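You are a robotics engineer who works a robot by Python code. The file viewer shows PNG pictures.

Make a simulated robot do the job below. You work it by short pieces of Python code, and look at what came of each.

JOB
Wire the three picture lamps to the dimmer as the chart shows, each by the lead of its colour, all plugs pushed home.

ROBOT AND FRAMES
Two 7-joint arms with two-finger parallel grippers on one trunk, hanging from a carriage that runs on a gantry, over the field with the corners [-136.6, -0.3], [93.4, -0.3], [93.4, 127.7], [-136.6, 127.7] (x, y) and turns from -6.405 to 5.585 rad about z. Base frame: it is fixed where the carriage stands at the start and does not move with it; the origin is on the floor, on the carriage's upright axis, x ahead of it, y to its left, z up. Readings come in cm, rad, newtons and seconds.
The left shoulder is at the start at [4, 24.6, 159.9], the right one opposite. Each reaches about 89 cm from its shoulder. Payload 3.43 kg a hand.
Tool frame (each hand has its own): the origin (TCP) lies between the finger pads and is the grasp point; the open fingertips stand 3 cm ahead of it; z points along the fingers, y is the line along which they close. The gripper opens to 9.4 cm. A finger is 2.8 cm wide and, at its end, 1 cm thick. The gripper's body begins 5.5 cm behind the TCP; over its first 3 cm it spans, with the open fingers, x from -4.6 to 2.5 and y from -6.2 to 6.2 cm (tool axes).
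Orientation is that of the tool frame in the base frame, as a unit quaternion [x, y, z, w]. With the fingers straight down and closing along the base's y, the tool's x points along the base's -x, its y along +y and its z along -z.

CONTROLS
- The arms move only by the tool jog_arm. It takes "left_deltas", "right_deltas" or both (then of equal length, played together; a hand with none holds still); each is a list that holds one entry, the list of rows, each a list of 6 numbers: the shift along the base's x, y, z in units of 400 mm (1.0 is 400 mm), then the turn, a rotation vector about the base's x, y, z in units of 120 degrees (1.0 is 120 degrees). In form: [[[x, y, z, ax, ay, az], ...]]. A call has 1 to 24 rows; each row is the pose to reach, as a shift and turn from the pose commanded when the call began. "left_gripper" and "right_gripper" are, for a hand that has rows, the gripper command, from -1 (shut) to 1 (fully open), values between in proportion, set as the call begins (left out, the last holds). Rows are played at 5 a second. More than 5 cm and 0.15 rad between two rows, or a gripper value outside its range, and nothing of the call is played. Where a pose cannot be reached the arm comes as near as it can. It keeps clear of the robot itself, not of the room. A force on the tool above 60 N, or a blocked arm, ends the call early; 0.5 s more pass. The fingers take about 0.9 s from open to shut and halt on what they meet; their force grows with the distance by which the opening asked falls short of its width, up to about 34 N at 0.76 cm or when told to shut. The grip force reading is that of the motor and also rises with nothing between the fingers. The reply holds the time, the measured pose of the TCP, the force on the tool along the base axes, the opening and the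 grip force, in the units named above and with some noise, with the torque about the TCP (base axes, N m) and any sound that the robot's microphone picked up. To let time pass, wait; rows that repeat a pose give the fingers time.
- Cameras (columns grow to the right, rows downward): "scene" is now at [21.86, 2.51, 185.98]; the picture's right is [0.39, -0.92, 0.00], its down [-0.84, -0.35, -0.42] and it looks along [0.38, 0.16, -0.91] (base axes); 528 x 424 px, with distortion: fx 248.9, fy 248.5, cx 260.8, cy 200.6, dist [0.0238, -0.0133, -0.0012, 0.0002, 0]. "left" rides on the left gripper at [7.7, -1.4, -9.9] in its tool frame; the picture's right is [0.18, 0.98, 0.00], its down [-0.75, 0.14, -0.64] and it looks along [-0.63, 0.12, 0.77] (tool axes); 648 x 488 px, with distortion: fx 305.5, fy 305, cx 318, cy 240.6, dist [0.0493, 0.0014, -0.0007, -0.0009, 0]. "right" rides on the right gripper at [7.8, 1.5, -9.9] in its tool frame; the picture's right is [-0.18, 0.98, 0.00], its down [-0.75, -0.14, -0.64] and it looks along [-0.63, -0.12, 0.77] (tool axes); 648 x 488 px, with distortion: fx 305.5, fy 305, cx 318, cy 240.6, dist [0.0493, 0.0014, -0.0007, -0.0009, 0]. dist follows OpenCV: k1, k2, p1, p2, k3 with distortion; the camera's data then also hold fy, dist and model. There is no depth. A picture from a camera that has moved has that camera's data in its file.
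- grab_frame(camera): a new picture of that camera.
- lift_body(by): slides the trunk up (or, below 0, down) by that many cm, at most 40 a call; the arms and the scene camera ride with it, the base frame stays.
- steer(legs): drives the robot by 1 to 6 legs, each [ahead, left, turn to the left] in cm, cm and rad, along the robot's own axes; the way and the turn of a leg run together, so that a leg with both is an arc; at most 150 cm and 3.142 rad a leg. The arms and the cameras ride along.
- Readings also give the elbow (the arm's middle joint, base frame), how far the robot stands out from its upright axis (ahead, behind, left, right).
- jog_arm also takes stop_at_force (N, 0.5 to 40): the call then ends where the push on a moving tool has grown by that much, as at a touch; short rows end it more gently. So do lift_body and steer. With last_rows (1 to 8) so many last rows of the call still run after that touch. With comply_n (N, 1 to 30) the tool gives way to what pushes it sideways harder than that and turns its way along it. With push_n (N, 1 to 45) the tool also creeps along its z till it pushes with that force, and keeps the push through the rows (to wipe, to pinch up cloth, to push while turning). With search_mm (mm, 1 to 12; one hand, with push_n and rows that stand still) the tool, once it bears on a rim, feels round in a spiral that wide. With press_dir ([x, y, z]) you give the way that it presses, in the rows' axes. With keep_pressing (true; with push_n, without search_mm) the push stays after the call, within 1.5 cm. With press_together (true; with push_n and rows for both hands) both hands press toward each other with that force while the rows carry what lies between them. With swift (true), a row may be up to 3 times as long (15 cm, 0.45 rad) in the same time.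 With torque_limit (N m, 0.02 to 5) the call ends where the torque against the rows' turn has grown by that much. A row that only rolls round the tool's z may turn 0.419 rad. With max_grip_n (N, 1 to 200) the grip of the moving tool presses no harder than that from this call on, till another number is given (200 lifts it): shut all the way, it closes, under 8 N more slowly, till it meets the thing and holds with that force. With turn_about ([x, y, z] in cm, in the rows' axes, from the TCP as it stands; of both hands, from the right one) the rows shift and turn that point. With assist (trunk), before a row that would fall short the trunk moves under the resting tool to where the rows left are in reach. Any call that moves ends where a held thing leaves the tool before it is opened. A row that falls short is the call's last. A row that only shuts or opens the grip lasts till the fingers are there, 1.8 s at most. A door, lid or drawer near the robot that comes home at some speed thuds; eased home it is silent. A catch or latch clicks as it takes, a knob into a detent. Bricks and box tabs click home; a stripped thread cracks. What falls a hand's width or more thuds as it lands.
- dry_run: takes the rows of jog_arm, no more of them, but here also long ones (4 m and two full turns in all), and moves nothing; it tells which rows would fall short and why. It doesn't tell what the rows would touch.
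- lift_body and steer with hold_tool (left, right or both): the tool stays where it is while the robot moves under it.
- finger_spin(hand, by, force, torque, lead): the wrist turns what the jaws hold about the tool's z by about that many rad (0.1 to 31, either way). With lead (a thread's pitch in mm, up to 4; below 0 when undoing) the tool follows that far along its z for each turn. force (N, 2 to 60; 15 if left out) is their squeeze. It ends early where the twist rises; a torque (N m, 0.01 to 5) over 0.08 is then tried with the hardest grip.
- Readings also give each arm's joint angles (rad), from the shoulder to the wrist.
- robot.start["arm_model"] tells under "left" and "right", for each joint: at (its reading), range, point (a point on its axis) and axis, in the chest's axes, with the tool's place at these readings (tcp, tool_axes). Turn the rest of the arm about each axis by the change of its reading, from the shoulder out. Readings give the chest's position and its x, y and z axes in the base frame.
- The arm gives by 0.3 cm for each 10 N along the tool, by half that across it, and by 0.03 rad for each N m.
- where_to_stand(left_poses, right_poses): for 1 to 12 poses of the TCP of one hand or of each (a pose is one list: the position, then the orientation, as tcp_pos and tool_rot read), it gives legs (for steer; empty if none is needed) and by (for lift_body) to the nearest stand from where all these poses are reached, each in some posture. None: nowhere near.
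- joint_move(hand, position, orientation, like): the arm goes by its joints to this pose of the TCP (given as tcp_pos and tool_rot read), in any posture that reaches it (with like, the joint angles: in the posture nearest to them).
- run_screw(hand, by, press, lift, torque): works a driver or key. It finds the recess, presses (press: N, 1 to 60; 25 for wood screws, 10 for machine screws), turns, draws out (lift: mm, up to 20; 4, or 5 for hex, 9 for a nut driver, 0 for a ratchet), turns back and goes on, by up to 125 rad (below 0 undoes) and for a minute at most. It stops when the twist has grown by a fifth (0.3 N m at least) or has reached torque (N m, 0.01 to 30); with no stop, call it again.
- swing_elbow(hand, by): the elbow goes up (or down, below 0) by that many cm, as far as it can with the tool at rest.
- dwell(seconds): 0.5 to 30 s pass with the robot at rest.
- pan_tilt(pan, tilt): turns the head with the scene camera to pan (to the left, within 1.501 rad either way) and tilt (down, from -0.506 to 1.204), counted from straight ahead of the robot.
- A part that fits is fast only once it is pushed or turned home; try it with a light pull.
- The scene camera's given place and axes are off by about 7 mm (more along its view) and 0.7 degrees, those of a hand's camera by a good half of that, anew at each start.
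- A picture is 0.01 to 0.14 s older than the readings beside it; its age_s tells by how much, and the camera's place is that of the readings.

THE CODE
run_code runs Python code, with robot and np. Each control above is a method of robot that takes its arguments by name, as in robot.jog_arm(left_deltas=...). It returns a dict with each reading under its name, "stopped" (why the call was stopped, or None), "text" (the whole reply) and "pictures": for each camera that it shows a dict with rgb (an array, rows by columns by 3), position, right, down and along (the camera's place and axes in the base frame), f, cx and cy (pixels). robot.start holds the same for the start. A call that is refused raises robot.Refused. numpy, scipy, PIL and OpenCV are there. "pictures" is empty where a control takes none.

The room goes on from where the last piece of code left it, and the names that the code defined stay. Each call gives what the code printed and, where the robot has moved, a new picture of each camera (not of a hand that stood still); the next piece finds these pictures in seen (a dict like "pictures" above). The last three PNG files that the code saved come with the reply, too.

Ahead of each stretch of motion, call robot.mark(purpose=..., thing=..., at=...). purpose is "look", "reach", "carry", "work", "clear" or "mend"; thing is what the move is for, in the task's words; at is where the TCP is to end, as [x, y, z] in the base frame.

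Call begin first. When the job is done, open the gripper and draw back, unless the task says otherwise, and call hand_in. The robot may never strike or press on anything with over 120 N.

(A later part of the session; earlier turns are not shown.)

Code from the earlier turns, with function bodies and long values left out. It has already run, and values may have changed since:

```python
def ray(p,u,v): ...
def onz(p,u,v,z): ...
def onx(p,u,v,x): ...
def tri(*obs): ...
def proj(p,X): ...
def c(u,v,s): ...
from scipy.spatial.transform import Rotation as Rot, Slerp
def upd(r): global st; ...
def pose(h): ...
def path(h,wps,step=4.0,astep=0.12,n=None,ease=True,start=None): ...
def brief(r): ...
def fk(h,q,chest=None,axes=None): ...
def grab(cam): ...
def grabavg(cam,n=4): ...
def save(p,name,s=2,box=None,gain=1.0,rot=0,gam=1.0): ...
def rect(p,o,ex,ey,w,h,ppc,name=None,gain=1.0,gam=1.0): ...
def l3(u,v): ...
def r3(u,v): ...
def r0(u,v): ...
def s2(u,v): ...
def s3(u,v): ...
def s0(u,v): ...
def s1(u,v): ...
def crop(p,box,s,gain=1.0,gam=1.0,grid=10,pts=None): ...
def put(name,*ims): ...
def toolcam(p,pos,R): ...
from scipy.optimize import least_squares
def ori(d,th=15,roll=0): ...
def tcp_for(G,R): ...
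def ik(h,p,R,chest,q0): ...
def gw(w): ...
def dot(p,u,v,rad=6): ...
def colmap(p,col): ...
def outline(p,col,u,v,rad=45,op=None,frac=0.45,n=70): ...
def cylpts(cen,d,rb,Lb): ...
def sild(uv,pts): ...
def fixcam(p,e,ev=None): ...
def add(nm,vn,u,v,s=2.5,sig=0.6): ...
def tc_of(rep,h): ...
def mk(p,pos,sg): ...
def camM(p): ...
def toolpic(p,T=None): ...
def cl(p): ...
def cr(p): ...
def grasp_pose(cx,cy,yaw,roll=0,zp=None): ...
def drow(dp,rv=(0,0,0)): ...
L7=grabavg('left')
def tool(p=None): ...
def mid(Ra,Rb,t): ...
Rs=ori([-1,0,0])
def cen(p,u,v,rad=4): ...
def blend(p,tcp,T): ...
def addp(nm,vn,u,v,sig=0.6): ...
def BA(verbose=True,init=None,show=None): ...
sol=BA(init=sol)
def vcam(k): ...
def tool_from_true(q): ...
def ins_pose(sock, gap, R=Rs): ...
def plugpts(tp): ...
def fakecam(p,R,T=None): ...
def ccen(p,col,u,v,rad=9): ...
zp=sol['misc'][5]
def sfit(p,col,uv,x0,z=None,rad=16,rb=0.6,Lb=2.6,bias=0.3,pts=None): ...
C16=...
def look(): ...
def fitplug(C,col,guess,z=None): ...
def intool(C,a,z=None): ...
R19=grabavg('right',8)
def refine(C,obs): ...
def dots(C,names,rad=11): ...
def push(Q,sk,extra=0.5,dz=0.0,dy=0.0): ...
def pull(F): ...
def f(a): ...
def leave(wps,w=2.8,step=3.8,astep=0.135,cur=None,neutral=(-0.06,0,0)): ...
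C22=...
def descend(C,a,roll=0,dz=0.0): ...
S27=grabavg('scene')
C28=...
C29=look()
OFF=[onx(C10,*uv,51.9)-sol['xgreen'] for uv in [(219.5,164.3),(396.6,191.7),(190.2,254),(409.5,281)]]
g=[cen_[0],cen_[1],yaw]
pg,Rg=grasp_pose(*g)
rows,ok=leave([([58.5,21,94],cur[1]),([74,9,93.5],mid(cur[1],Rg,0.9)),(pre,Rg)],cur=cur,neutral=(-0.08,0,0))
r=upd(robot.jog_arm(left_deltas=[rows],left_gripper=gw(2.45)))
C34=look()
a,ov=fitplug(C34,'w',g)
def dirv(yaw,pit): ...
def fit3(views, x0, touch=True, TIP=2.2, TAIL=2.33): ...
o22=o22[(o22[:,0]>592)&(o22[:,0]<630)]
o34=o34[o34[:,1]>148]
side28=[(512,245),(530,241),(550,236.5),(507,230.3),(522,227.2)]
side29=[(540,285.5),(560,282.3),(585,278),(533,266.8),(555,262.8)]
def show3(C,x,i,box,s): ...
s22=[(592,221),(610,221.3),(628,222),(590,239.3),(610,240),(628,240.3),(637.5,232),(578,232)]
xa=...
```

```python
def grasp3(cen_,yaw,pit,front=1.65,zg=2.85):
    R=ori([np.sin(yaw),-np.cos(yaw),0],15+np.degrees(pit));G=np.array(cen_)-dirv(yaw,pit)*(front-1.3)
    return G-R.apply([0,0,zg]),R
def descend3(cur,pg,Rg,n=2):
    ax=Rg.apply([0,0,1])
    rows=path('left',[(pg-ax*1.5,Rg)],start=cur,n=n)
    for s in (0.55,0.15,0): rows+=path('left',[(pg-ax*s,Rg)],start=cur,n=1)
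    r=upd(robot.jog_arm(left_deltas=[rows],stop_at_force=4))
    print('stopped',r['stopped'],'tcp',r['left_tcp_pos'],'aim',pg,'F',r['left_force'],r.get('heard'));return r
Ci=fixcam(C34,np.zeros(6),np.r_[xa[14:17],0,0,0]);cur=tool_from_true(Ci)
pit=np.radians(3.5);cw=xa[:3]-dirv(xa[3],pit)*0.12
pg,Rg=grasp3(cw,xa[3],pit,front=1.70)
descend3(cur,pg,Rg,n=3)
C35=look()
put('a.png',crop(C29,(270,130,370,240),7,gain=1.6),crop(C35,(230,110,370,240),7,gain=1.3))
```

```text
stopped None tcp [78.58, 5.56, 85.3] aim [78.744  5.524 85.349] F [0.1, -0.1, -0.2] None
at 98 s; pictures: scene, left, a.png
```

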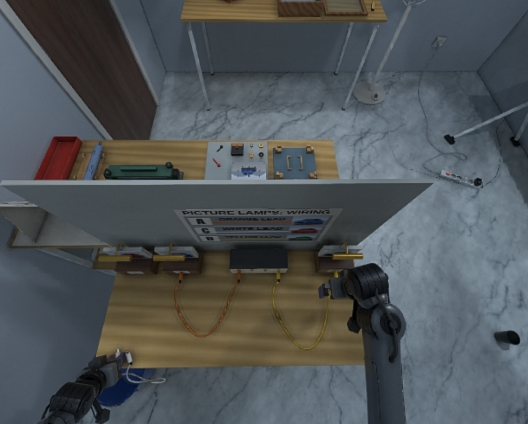

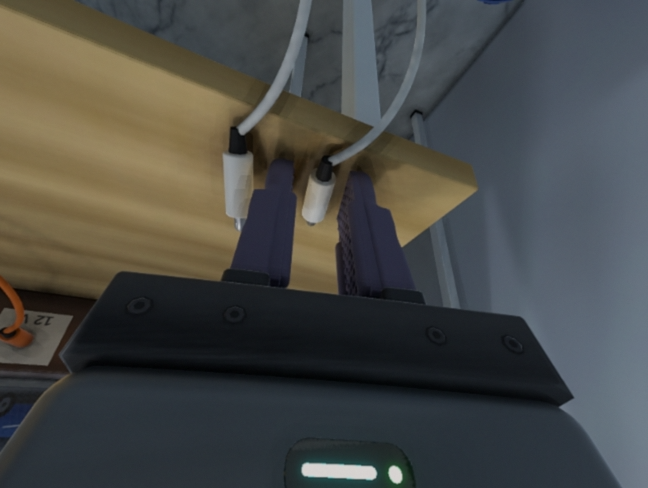

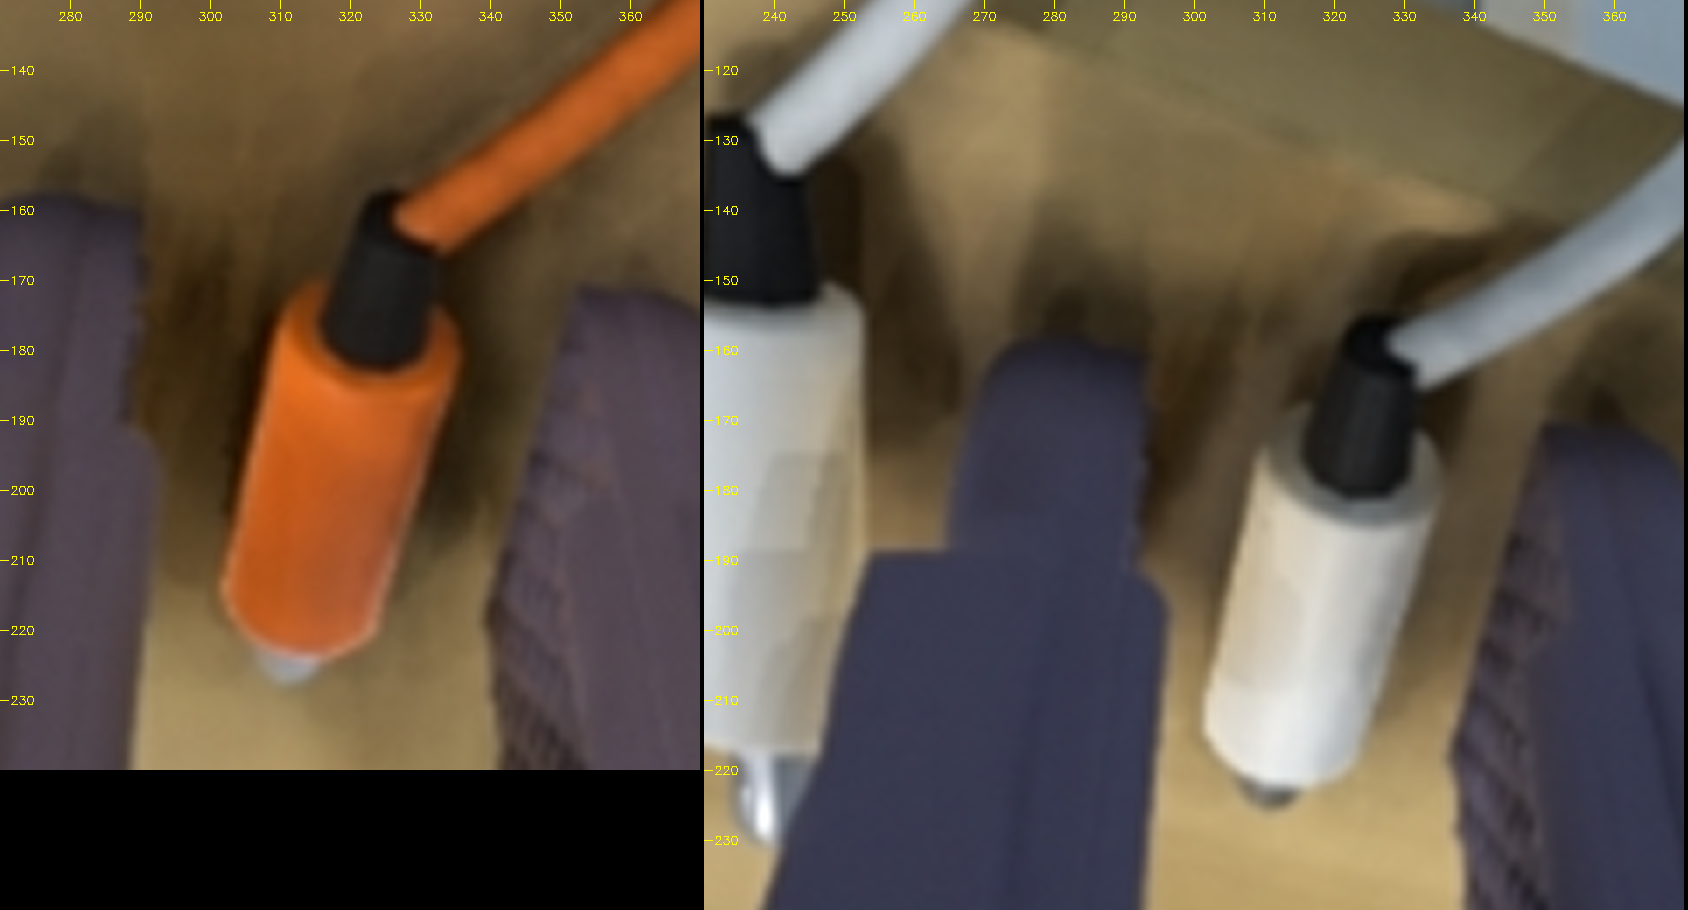

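```python
r=upd(robot.jog_arm(left_deltas=[[drow([0.08,-0.08,0.0])]*4],left_gripper=-1));print(r['left_grip_width'],r['left_finger_force'],r['left_mean force'])
C36=look();cur=tool_from_true(C36);print(cur[0])
put('a.png',crop(L7,(280,140,360,240),8,gain=1.6),crop(C36,(280,140,360,240),8,gain=1.6))
held={'zg':2.85,'front':1.65}
sk=sol['xred'].copy();sk[1]=6.70;pp=ins_pose(sk,0.8)
wps=[(cur[0]+[-0.3,0,2.5],cur[1]),([73,5.6,91],mid(cur[1],Rs,0.5)),([64,6.4,91],Rs),(pp+[2.0,0,0.2],Rs)]
rows=path('left',wps,start=cur,step=2.5,astep=0.135)+path('left',[(pp+[0.7,0,0],Rs)],start=cur,n=1)+path('left',[(pp,Rs)],start=cur,n=1)
d=robot.dry_run(left_deltas=[rows])['text'];print(len(rows),d)
```

```text
1.08 33.8 [-0.01, 0.05, 0.3]
[78.681  5.36  85.448]
13 every row is in reach
at 100 s; pictures: scene, left, a.png
```

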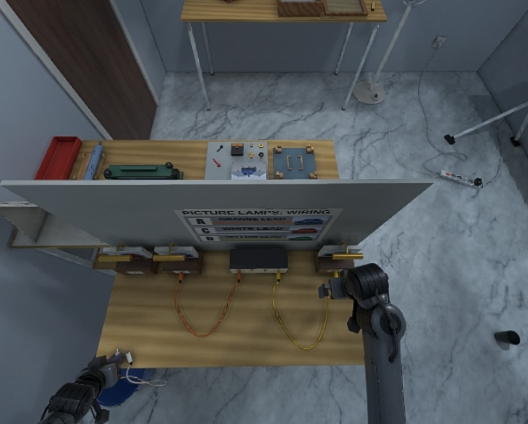

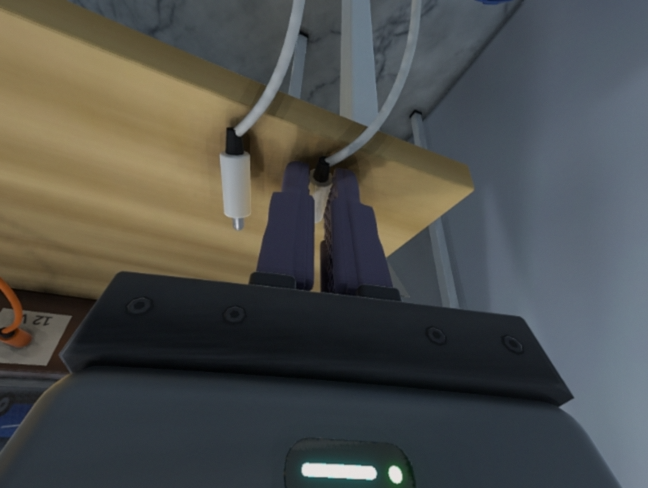

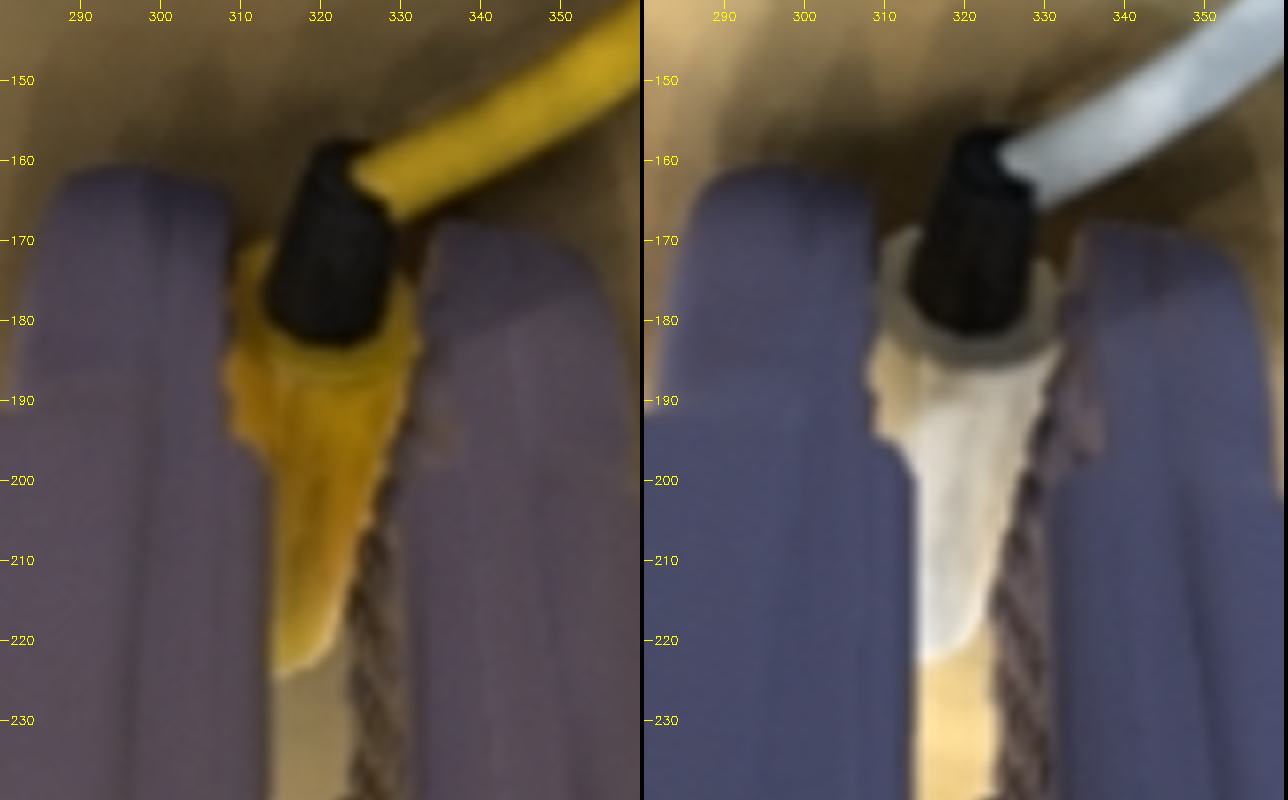

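```python
held={'zg':2.87,'front':1.56}
pp=ins_pose(sk,0.8)
wps=[(cur[0]+[-0.3,-0.1,2.5],cur[1]),([73,5.2,91],mid(cur[1],Rs,0.5)),([64,6.0,91],Rs),(pp+[2.0,0,0.2],Rs)]
rows=path('left',wps,start=cur,step=2.2,astep=0.135)+path('left',[(pp+[0.7,0,0],Rs)],start=cur,n=1)+path('left',[(pp,Rs)],start=cur,n=1)
robot.mark(purpose="carry",thing="white lead's first plug to the red car's lamp",at=[float(x) for x in pp])
r=upd(robot.jog_arm(left_deltas=[rows]));brief(r)
C37=look();S37=grabavg('scene')
G,d,tip=plugpts(tool_from_true(C37));print('tip',tip,d)
put('c.png',crop(C37,(180,140,440,300),6,gain=2.0,pts=proj(C37,[sk+o for o in OFF])))
put('a.png',crop(S37,(70,260,250,420),7,gain=1.4))
```

```text
stopped : None | time_s : 103.1 | left_tcp_pos : [56.08, 6.63, 89.2] | left_tool_rot : [0.992, -0.001, -0.129, 0.0] | left_force : [0.1, 0.2, 0.1] | left_ft_torque : [0.02, 0.01, -0.05] | left_grip_width : 1.08 | left_finger_force : 33.9 | left_joint angles : [-0.246, 0.347, 0.333, 1.543, -0.853, -0.949, 0.607] | left_elbow : [92.81, 13.21, 117.71] | right_tcp_pos : [60.85, 73.16, 100.24] | right_tool_rot : [1.0, -0.001, -0.001, 0.001] | right_force : [-0.5, 0.6, -0.3] | right_ft_torque : [0.0, 0.0, -0.01] | right_grip_width : 9.41 | right_finger_force : 0.0 | right_joint angles : [-0.335, -0.101, 0.089, 2.089, -0.361, -1.756, 0.239] | right_elbow : [96.34, 71.75, 116.14] | left joints allow a turn about the tool's z of : [4.538, -2.269] | trunk travel left (down, up) : [-64.2, 13.9] | robot x, y, heading : [92.26, 50.05, 3.137] | stands out : [38.9, 10.5, 53.3, 30.9] | chest position : [92.35, 50.01, 148.86] | head pan, tilt : [-0.002, 1.1] | 
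tip [52.854  6.597 86.422] [-1.    -0.001 -0.003]
at 103 s; pictures: scene, left, c.png, a.png
```

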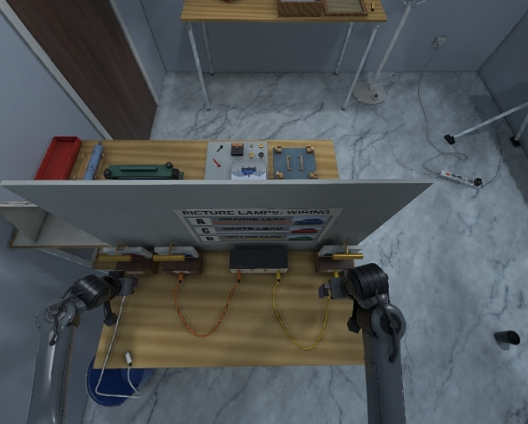

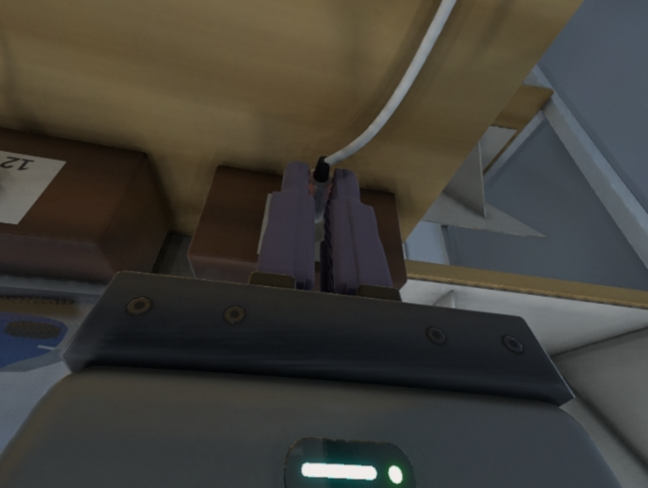

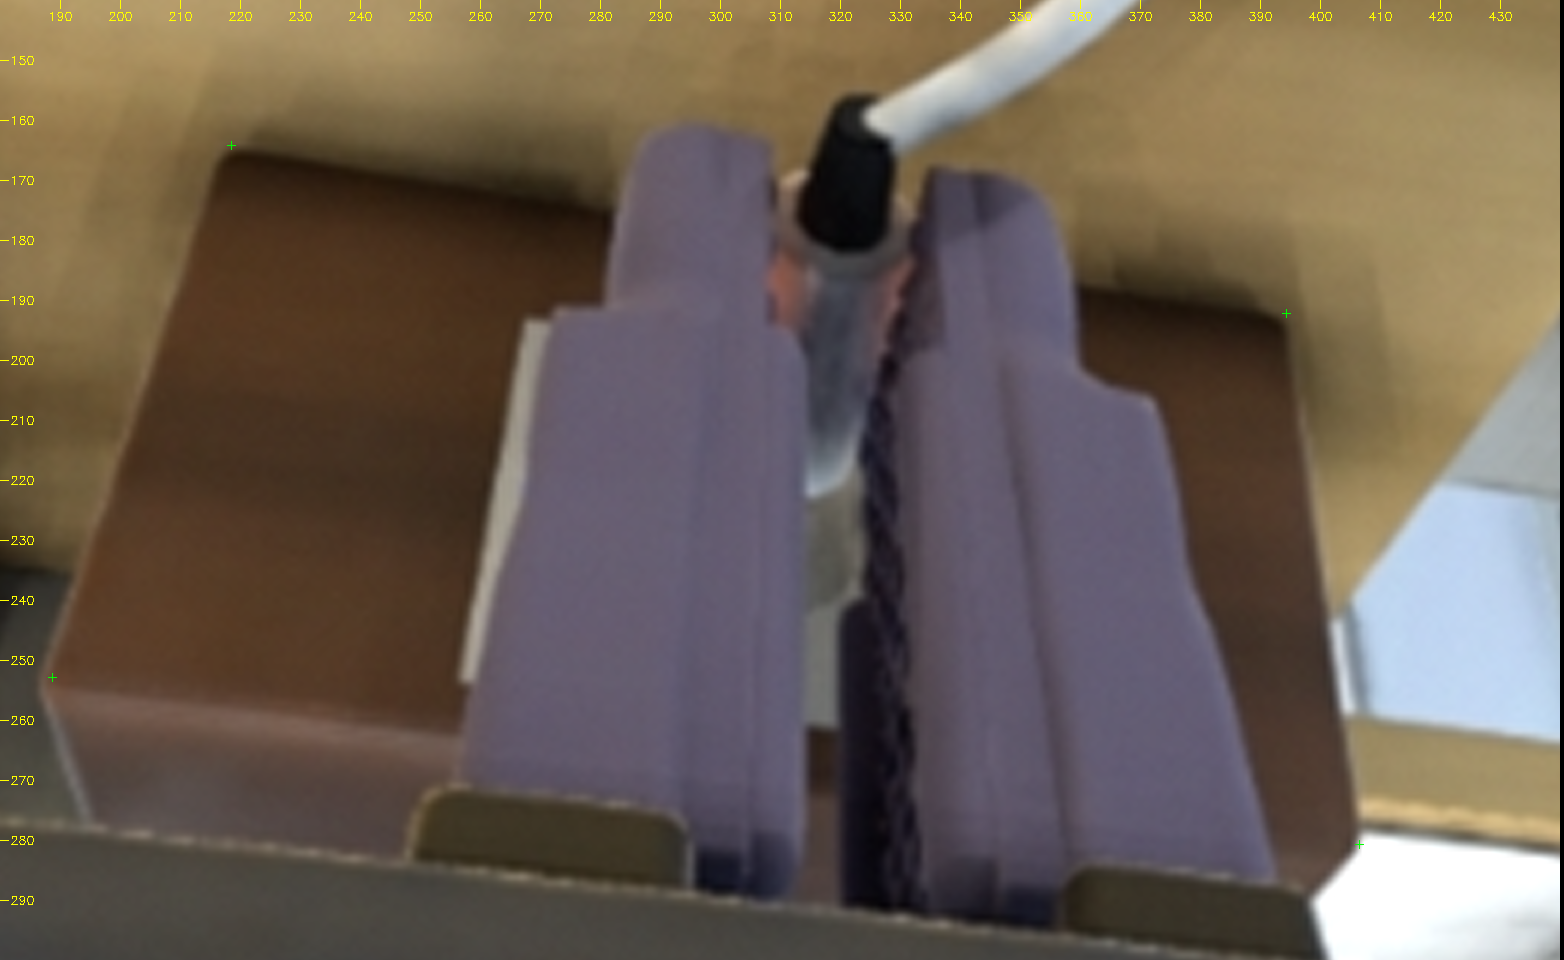

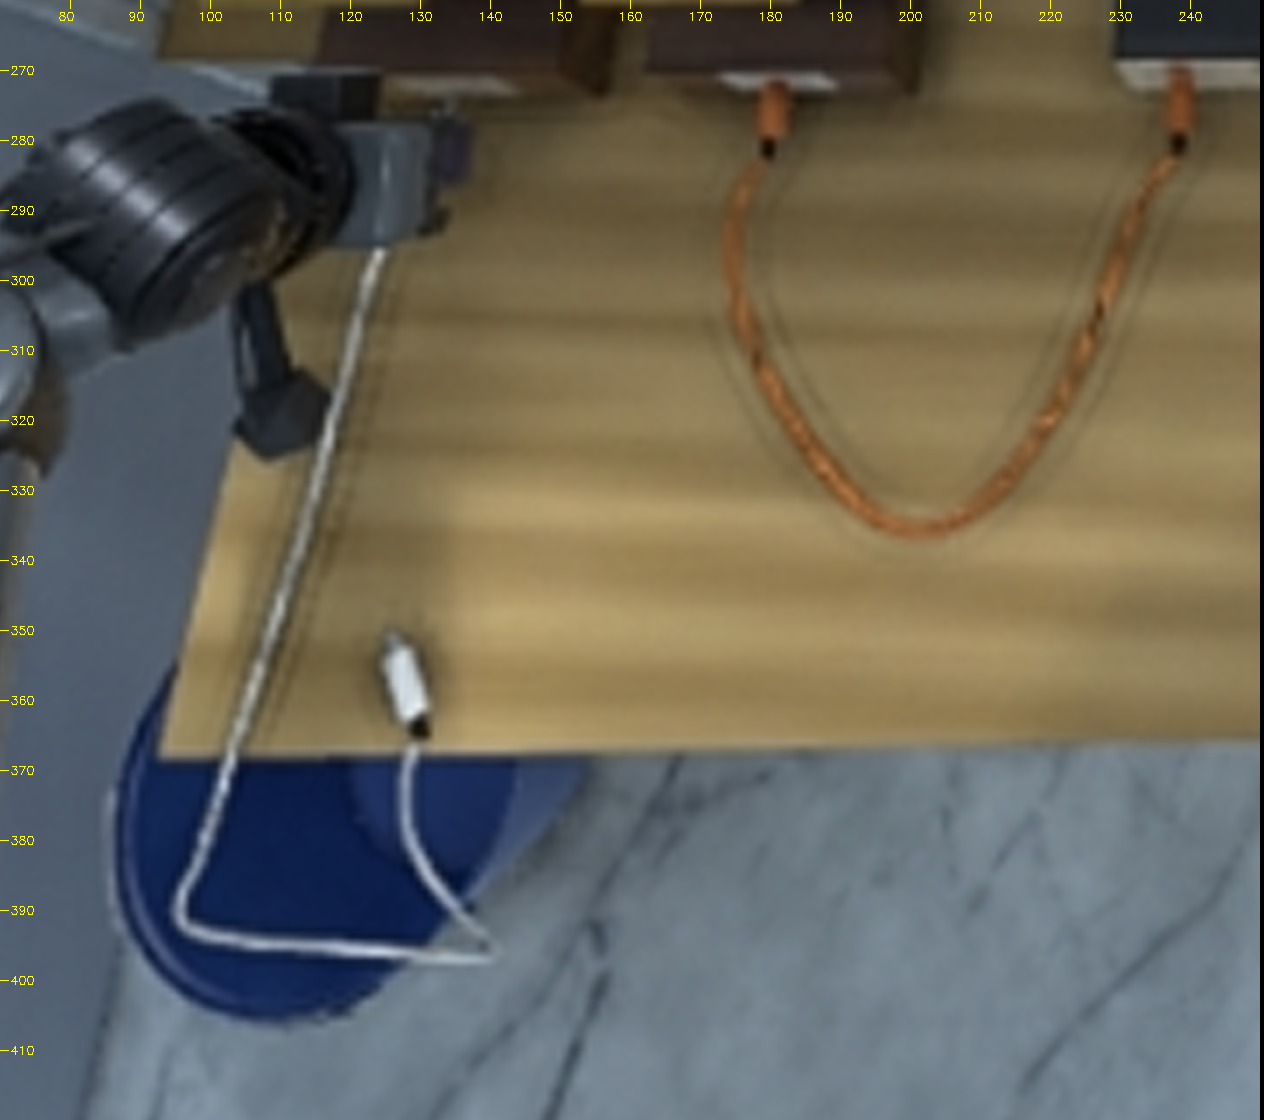

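```python
ob=[(sk+o,uv,0.6) for o,uv in zip(OFF,[(217.3,165),(394,192.8),(186.8,255),(406.7,281.5)])]
ob+=[(sk+sol['xgl3']-sol['xgreen'],(267.5,193.3),0.8)]
Q=refine(C37,ob)
robot.mark(purpose="work",thing="push the white plug home in the red car's lamp",at=[54.5,6.7,89.12])
r=push(Q,sk,extra=0.45)
C38=look();print('tip',plugpts(tool_from_true(C38))[2])
put('b.png',crop(C38,(170,110,440,300),5,gain=1.6))
```

```text
refine [-0.037 -0.029 -0.107 -0.001 -0.    -0.   ] res [ 0.081 -0.018  0.181  0.083  0.464 -0.594 -0.266  0.456 -0.815  0.04 ]
tip [52.821  6.561 86.311] d [-1.    -0.001 -0.003] gap 0.7615696275780763 ey,ez 0.1391518410665391 0.04096595451558471
stopped None tcp [55.01, 6.67, 88.99] went 1.07 F [15.5, -0.2, 5.2] [15.5, 0.26, 4.38] heard None w 1.08
tip [51.808  6.686 86.216]
at 106 s; pictures: scene, left, b.png
```

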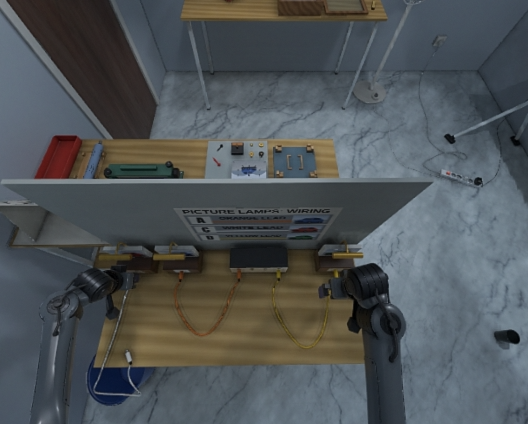

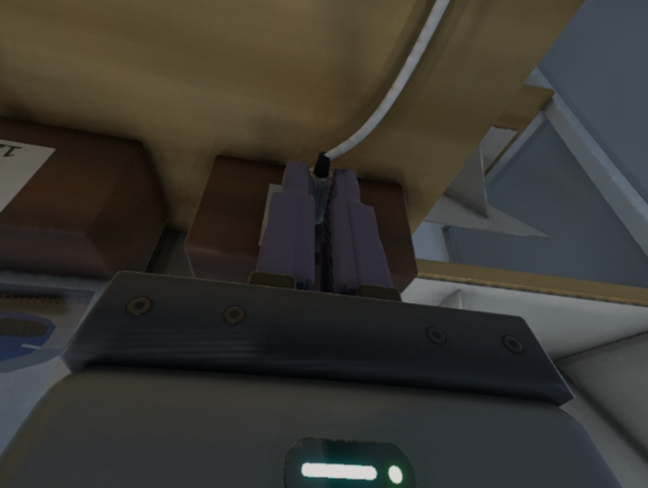

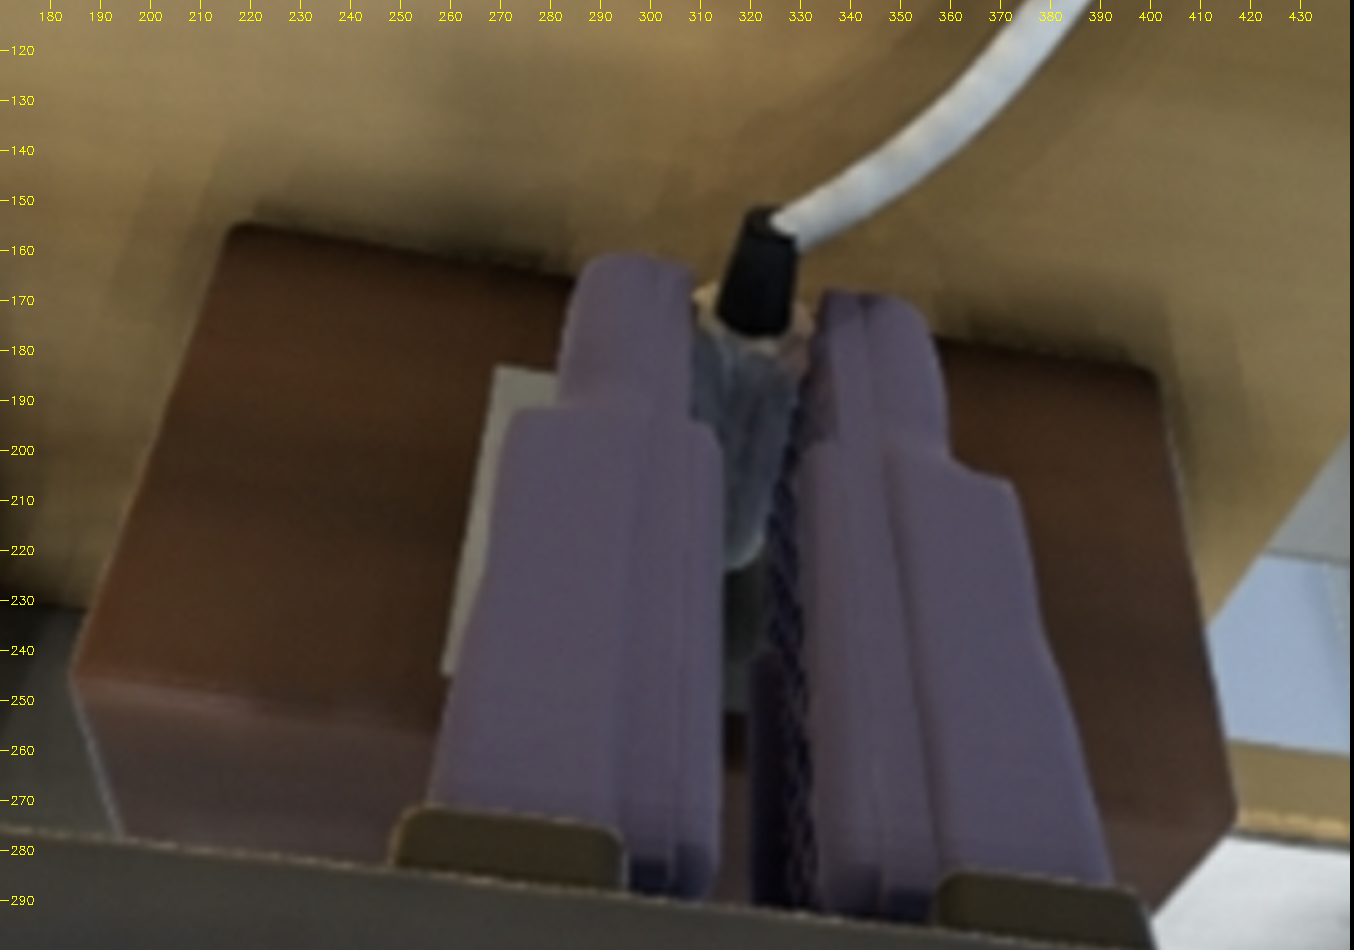

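```python
ob=[(sk+o,uv,0.6) for o,uv in zip(OFF,[(216.3,154),(401.5,184.3),(183.8,245),(417.5,273.5)])]+[(sk+sol['xgl3']-sol['xgreen'],(269,183.2),0.8)]
Q=refine(C38,ob);cur=tool_from_true(Q);G,d,tip=plugpts(cur);print(G,d,tip)
piv=np.array([52.0,6.7,86.37]);rv=np.array([0,-np.radians(3),0])
print('tilt after',np.degrees(np.arcsin(-(Rot.from_rotvec(rv)*cur[1]).apply([0,0,1])[0])))
def about(k): return Rot.from_rotvec(rv*k).apply(cur[0]-piv)-(cur[0]-piv)
rows=[drow(about(k)+[bx,0,bz],rv*k) for k,bx,bz in ((0.2,0.35,0.0),(0.55,0.55,0.06),(0.85,0.58,0.12),(1,0.58,0.17),(1,0.58,0.17),(1,0.58,0.17))]
print(about(1))
robot.mark(purpose="mend",thing="straighten the white plug in the red car's lamp",at=[float(x) for x in cur[0]+about(1)+[0,0,0.1]])
r=upd(robot.jog_arm(left_deltas=[rows]));print(r['text'])
C39=look()
put('b.png',crop(C39,(170,110,440,300),5,gain=1.6))
put('a.png',crop(C37,(290,140,350,240),8,gain=2.0),crop(C38,(290,140,350,240),8,gain=2.0),crop(C39,(290,140,350,240),8,gain=2.0))
save(R19,'c.png',3,(380,40,648,420),gain=2.0)
```

```text
refine [-0.078 -0.038 -0.035 -0.001 -0.    -0.   ] res [ 0.182  0.101 -0.157 -0.645  0.501 -0.217 -0.237  0.857 -0.619 -0.295]
[54.224  6.641 86.23 ] [-1.     0.    -0.021] [51.734  6.642 86.176]
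tilt after 10.777200901556279
[-0.143  0.     0.149]
time_s: 107.0
left_tcp_pos: [54.81, 6.68, 89.25]
left_tool_rot: [0.995, 0.0, -0.101, 0.002]
left_force: [3.4, -2.4, -3.4]
left_mean force: [4.19, -2.03, -3.07]
left_ft_torque: [-0.09, -0.21, 0.08]
left_grip_width: 1.08
left_finger_force: 34.4
left_joint angles: [-0.166, 0.344, 0.326, 1.485, -0.916, -1.026, 0.637]
left_elbow: [90.43, 13.1, 117.22]
right_tcp_pos: [60.84, 73.29, 100.29]
right_tool_rot: [1.0, -0.001, -0.001, 0.001]
right_force: [-0.2, -0.1, -0.4]
right_mean force: [0.29, -0.35, -0.03]
right_ft_torque: [-0.02, 0.05, 0.0]
right_grip_width: 9.41
right_finger_force: 0.0
right_joint angles: [-0.335, -0.101, 0.089, 2.089, -0.361, -1.758, 0.239]
right_elbow: [96.34, 71.75, 116.14]
left joints allow a turn about the tool's z of: [4.712, -2.967]
trunk travel left (down, up): [-64.2, 13.9]
robot x, y, heading: [92.26, 50.05, 3.137]
stands out: [40.6, 10.6, 53.5, 30.9]
chest position: [92.39, 50.05, 148.91]
chest axes: [[-1.0, 0.0029, -0.0008], [-0.0029, -1.0, 0.0002], [-0.0008, 0.0002, 1.0]]
head pan, tilt: [-0.002, 1.1]
at 107 s; pictures: scene, b.png, a.png, c.png
```

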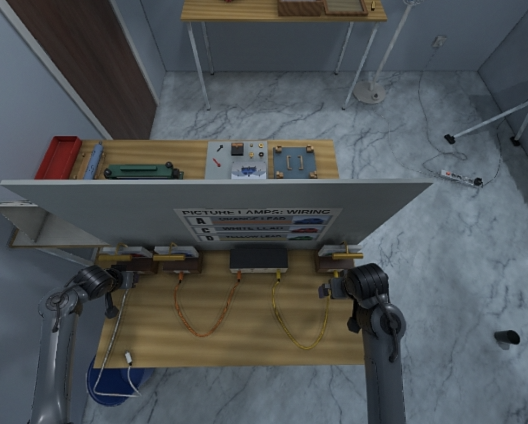

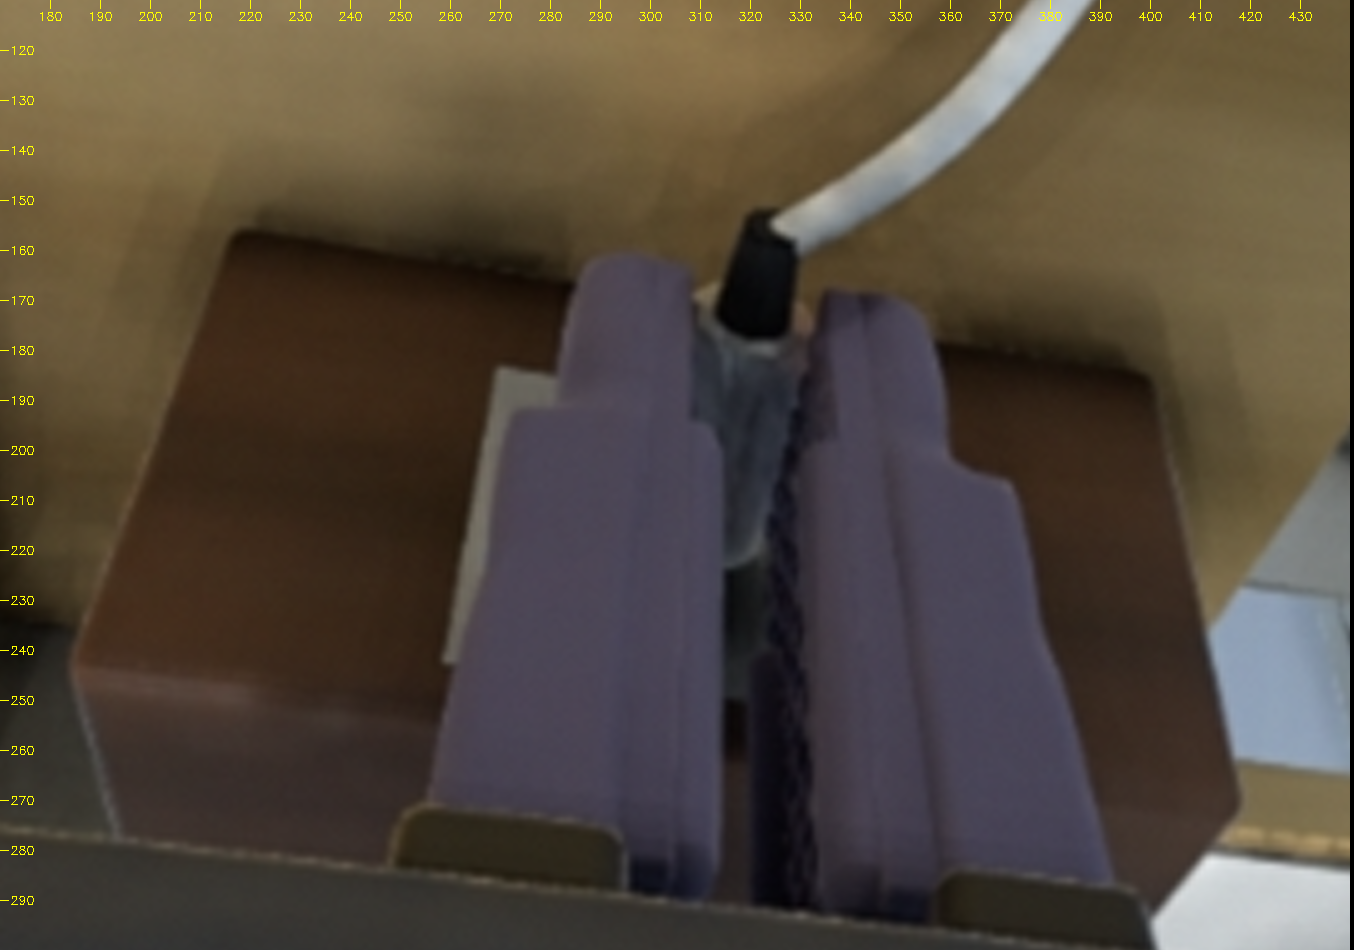

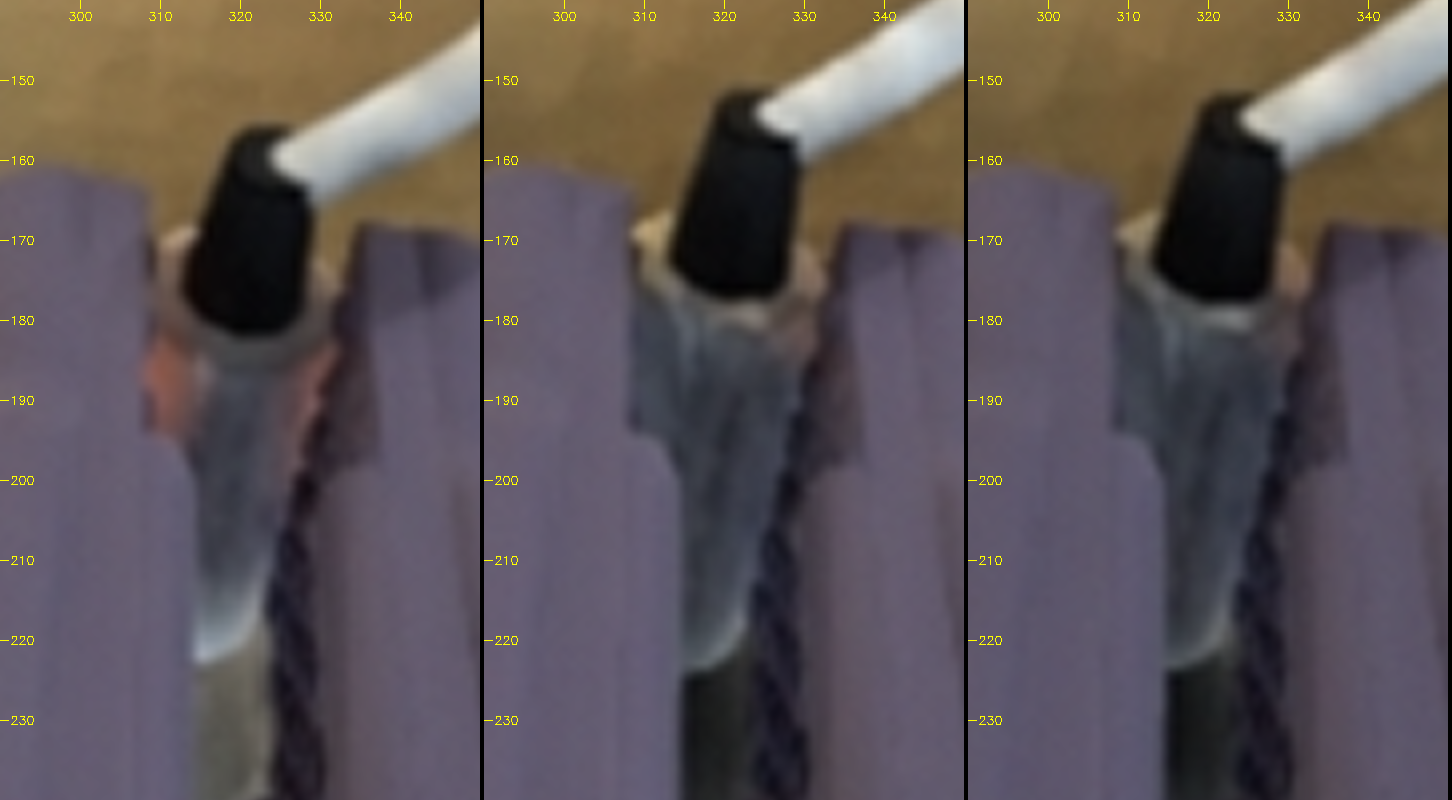

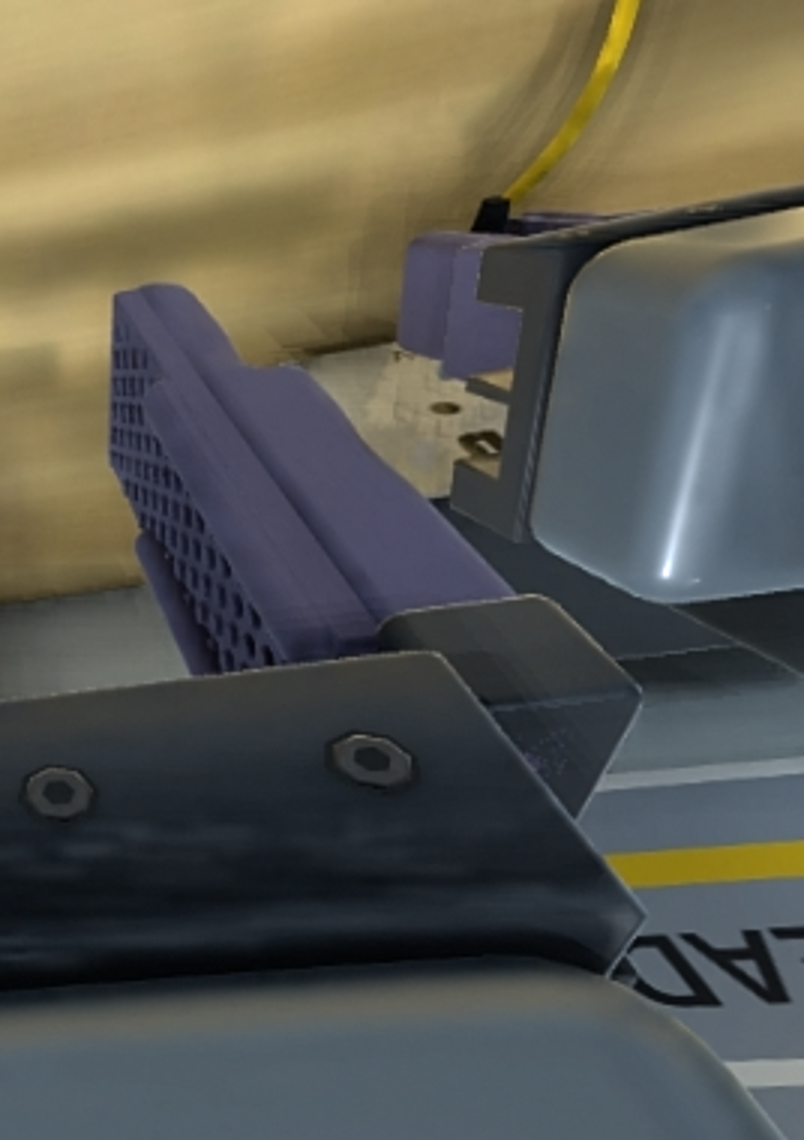

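```python
robot.mark(purpose="work",thing="push the white plug home in the red car's lamp",at=[54.3,6.67,89.25])
rows=[drow([-s,-0.04,0.07*min(1,s/0.5)]) for s in (0.15,0.3,0.45,0.6,0.75,0.88,0.88,0.88)]
r=upd(robot.jog_arm(left_deltas=[rows],stop_at_force=13))
print('stopped',r['stopped'],'tcp',r['left_tcp_pos'],r['left_tool_rot'],'F',r['left_force'],r.get('left_mean force'),r['left_ft_torque'],'heard',r.get('heard'),'w',r['left_grip_width'])
C40=look()
put('b.png',crop(C40,(170,110,440,300),5,gain=1.6))
put('a.png',crop(C37,(290,140,350,240),8,gain=2.0),crop(C39,(290,140,350,240),8,gain=2.0),crop(C40,(290,140,350,240),8,gain=2.0))
```

```text
stopped None tcp [54.39, 6.74, 89.35] [0.995, -0.002, -0.096, 0.001] F [14.7, 0.0, 2.8] [13.7, -0.57, 2.73] [-0.01, -0.36, 0.01] heard snap w 1.08
at 109 s; pictures: scene, left, b.png, a.png
```

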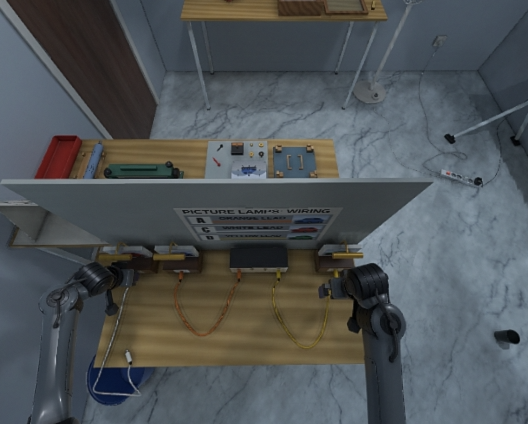

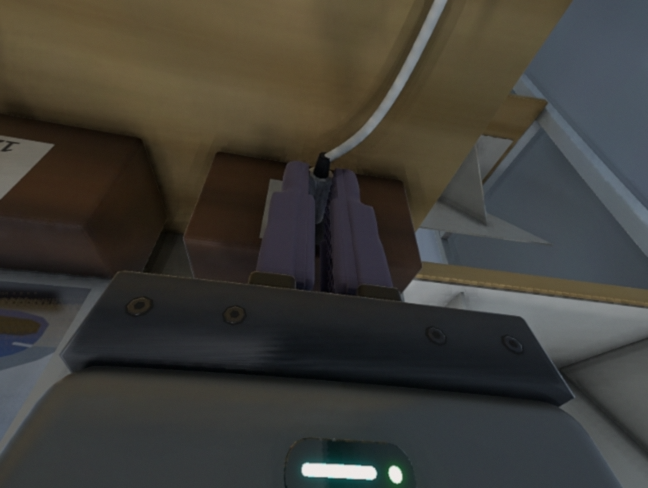

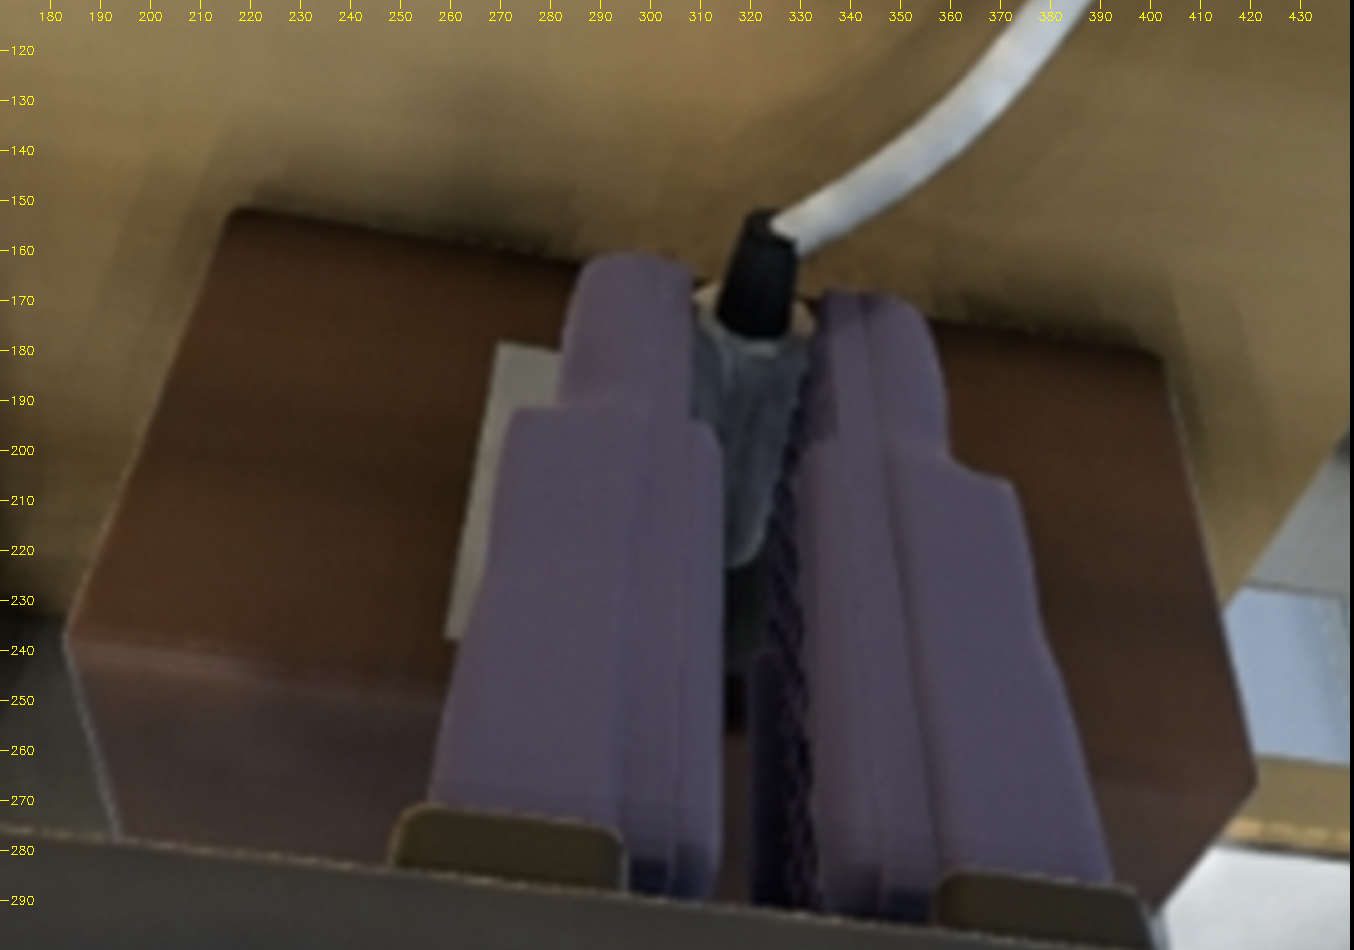

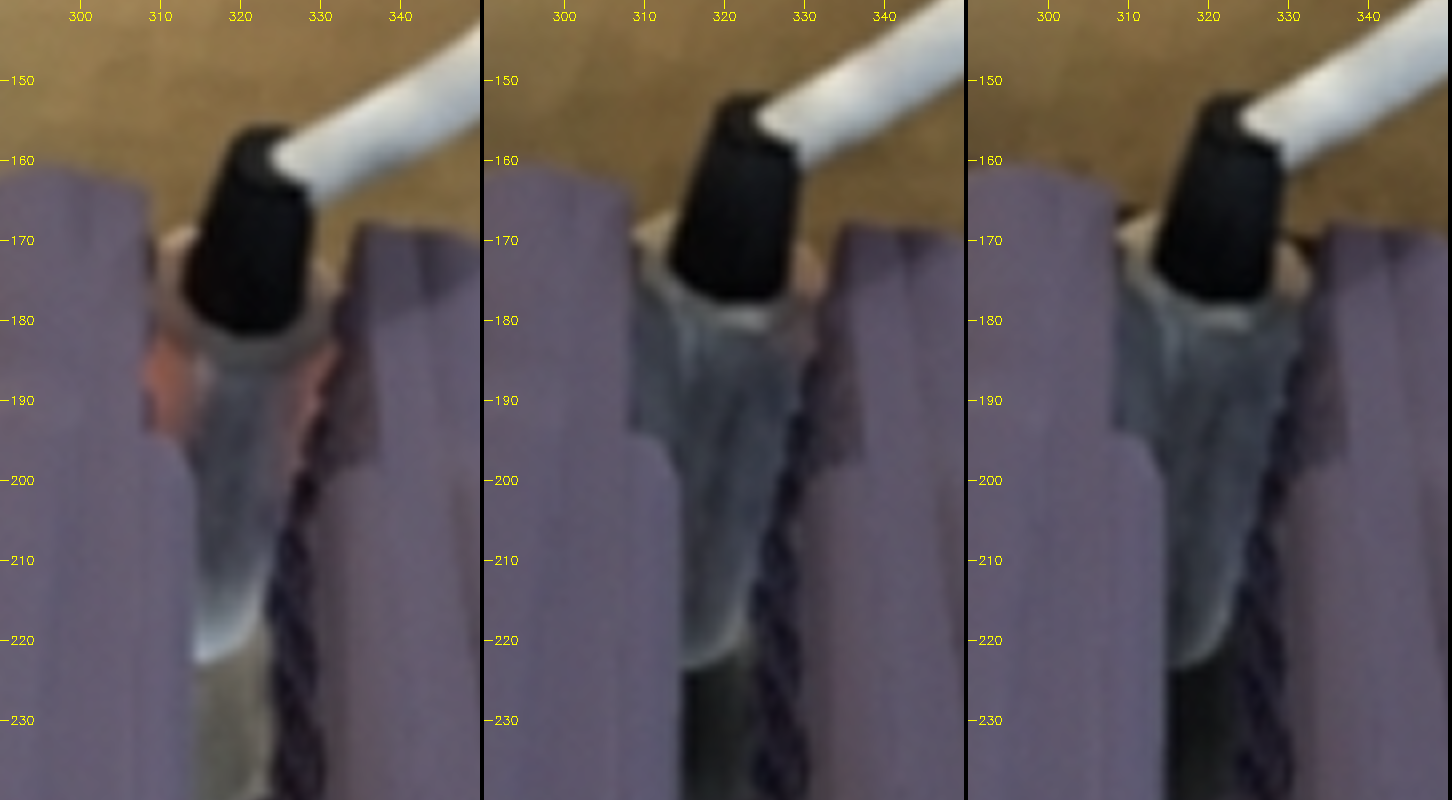

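```python
robot.mark(purpose="work",thing="light pull on the white plug in the red car's lamp",at=[54.45,6.7,89.3])
s=0.82
rows=[drow([s*k,0,-0.1*k]) for k in (0.5,0.85,1,1,1)]
r=upd(robot.jog_arm(left_deltas=[rows]))
print('stopped',r['stopped'],'tcp',r['left_tcp_pos'],r['left_tool_rot'],'F',r['left_force'],r.get('left_mean force'),'heard',r.get('heard'))
C41=look();S41=grabavg('scene',8)
put('b.png',crop(C41,(170,110,440,300),4,gain=1.6))
put('a.png',crop(S27,(85,335,150,410),10,gain=1.3),crop(S41,(85,335,150,410),10,gain=1.3))
```

```text
stopped None tcp [54.43, 6.74, 89.36] [0.995, 0.001, -0.103, -0.002] F [0.7, -1.7, -2.3] [1.4, -1.51, -2.54] heard None
at 110 s; pictures: scene, b.png, a.png
```

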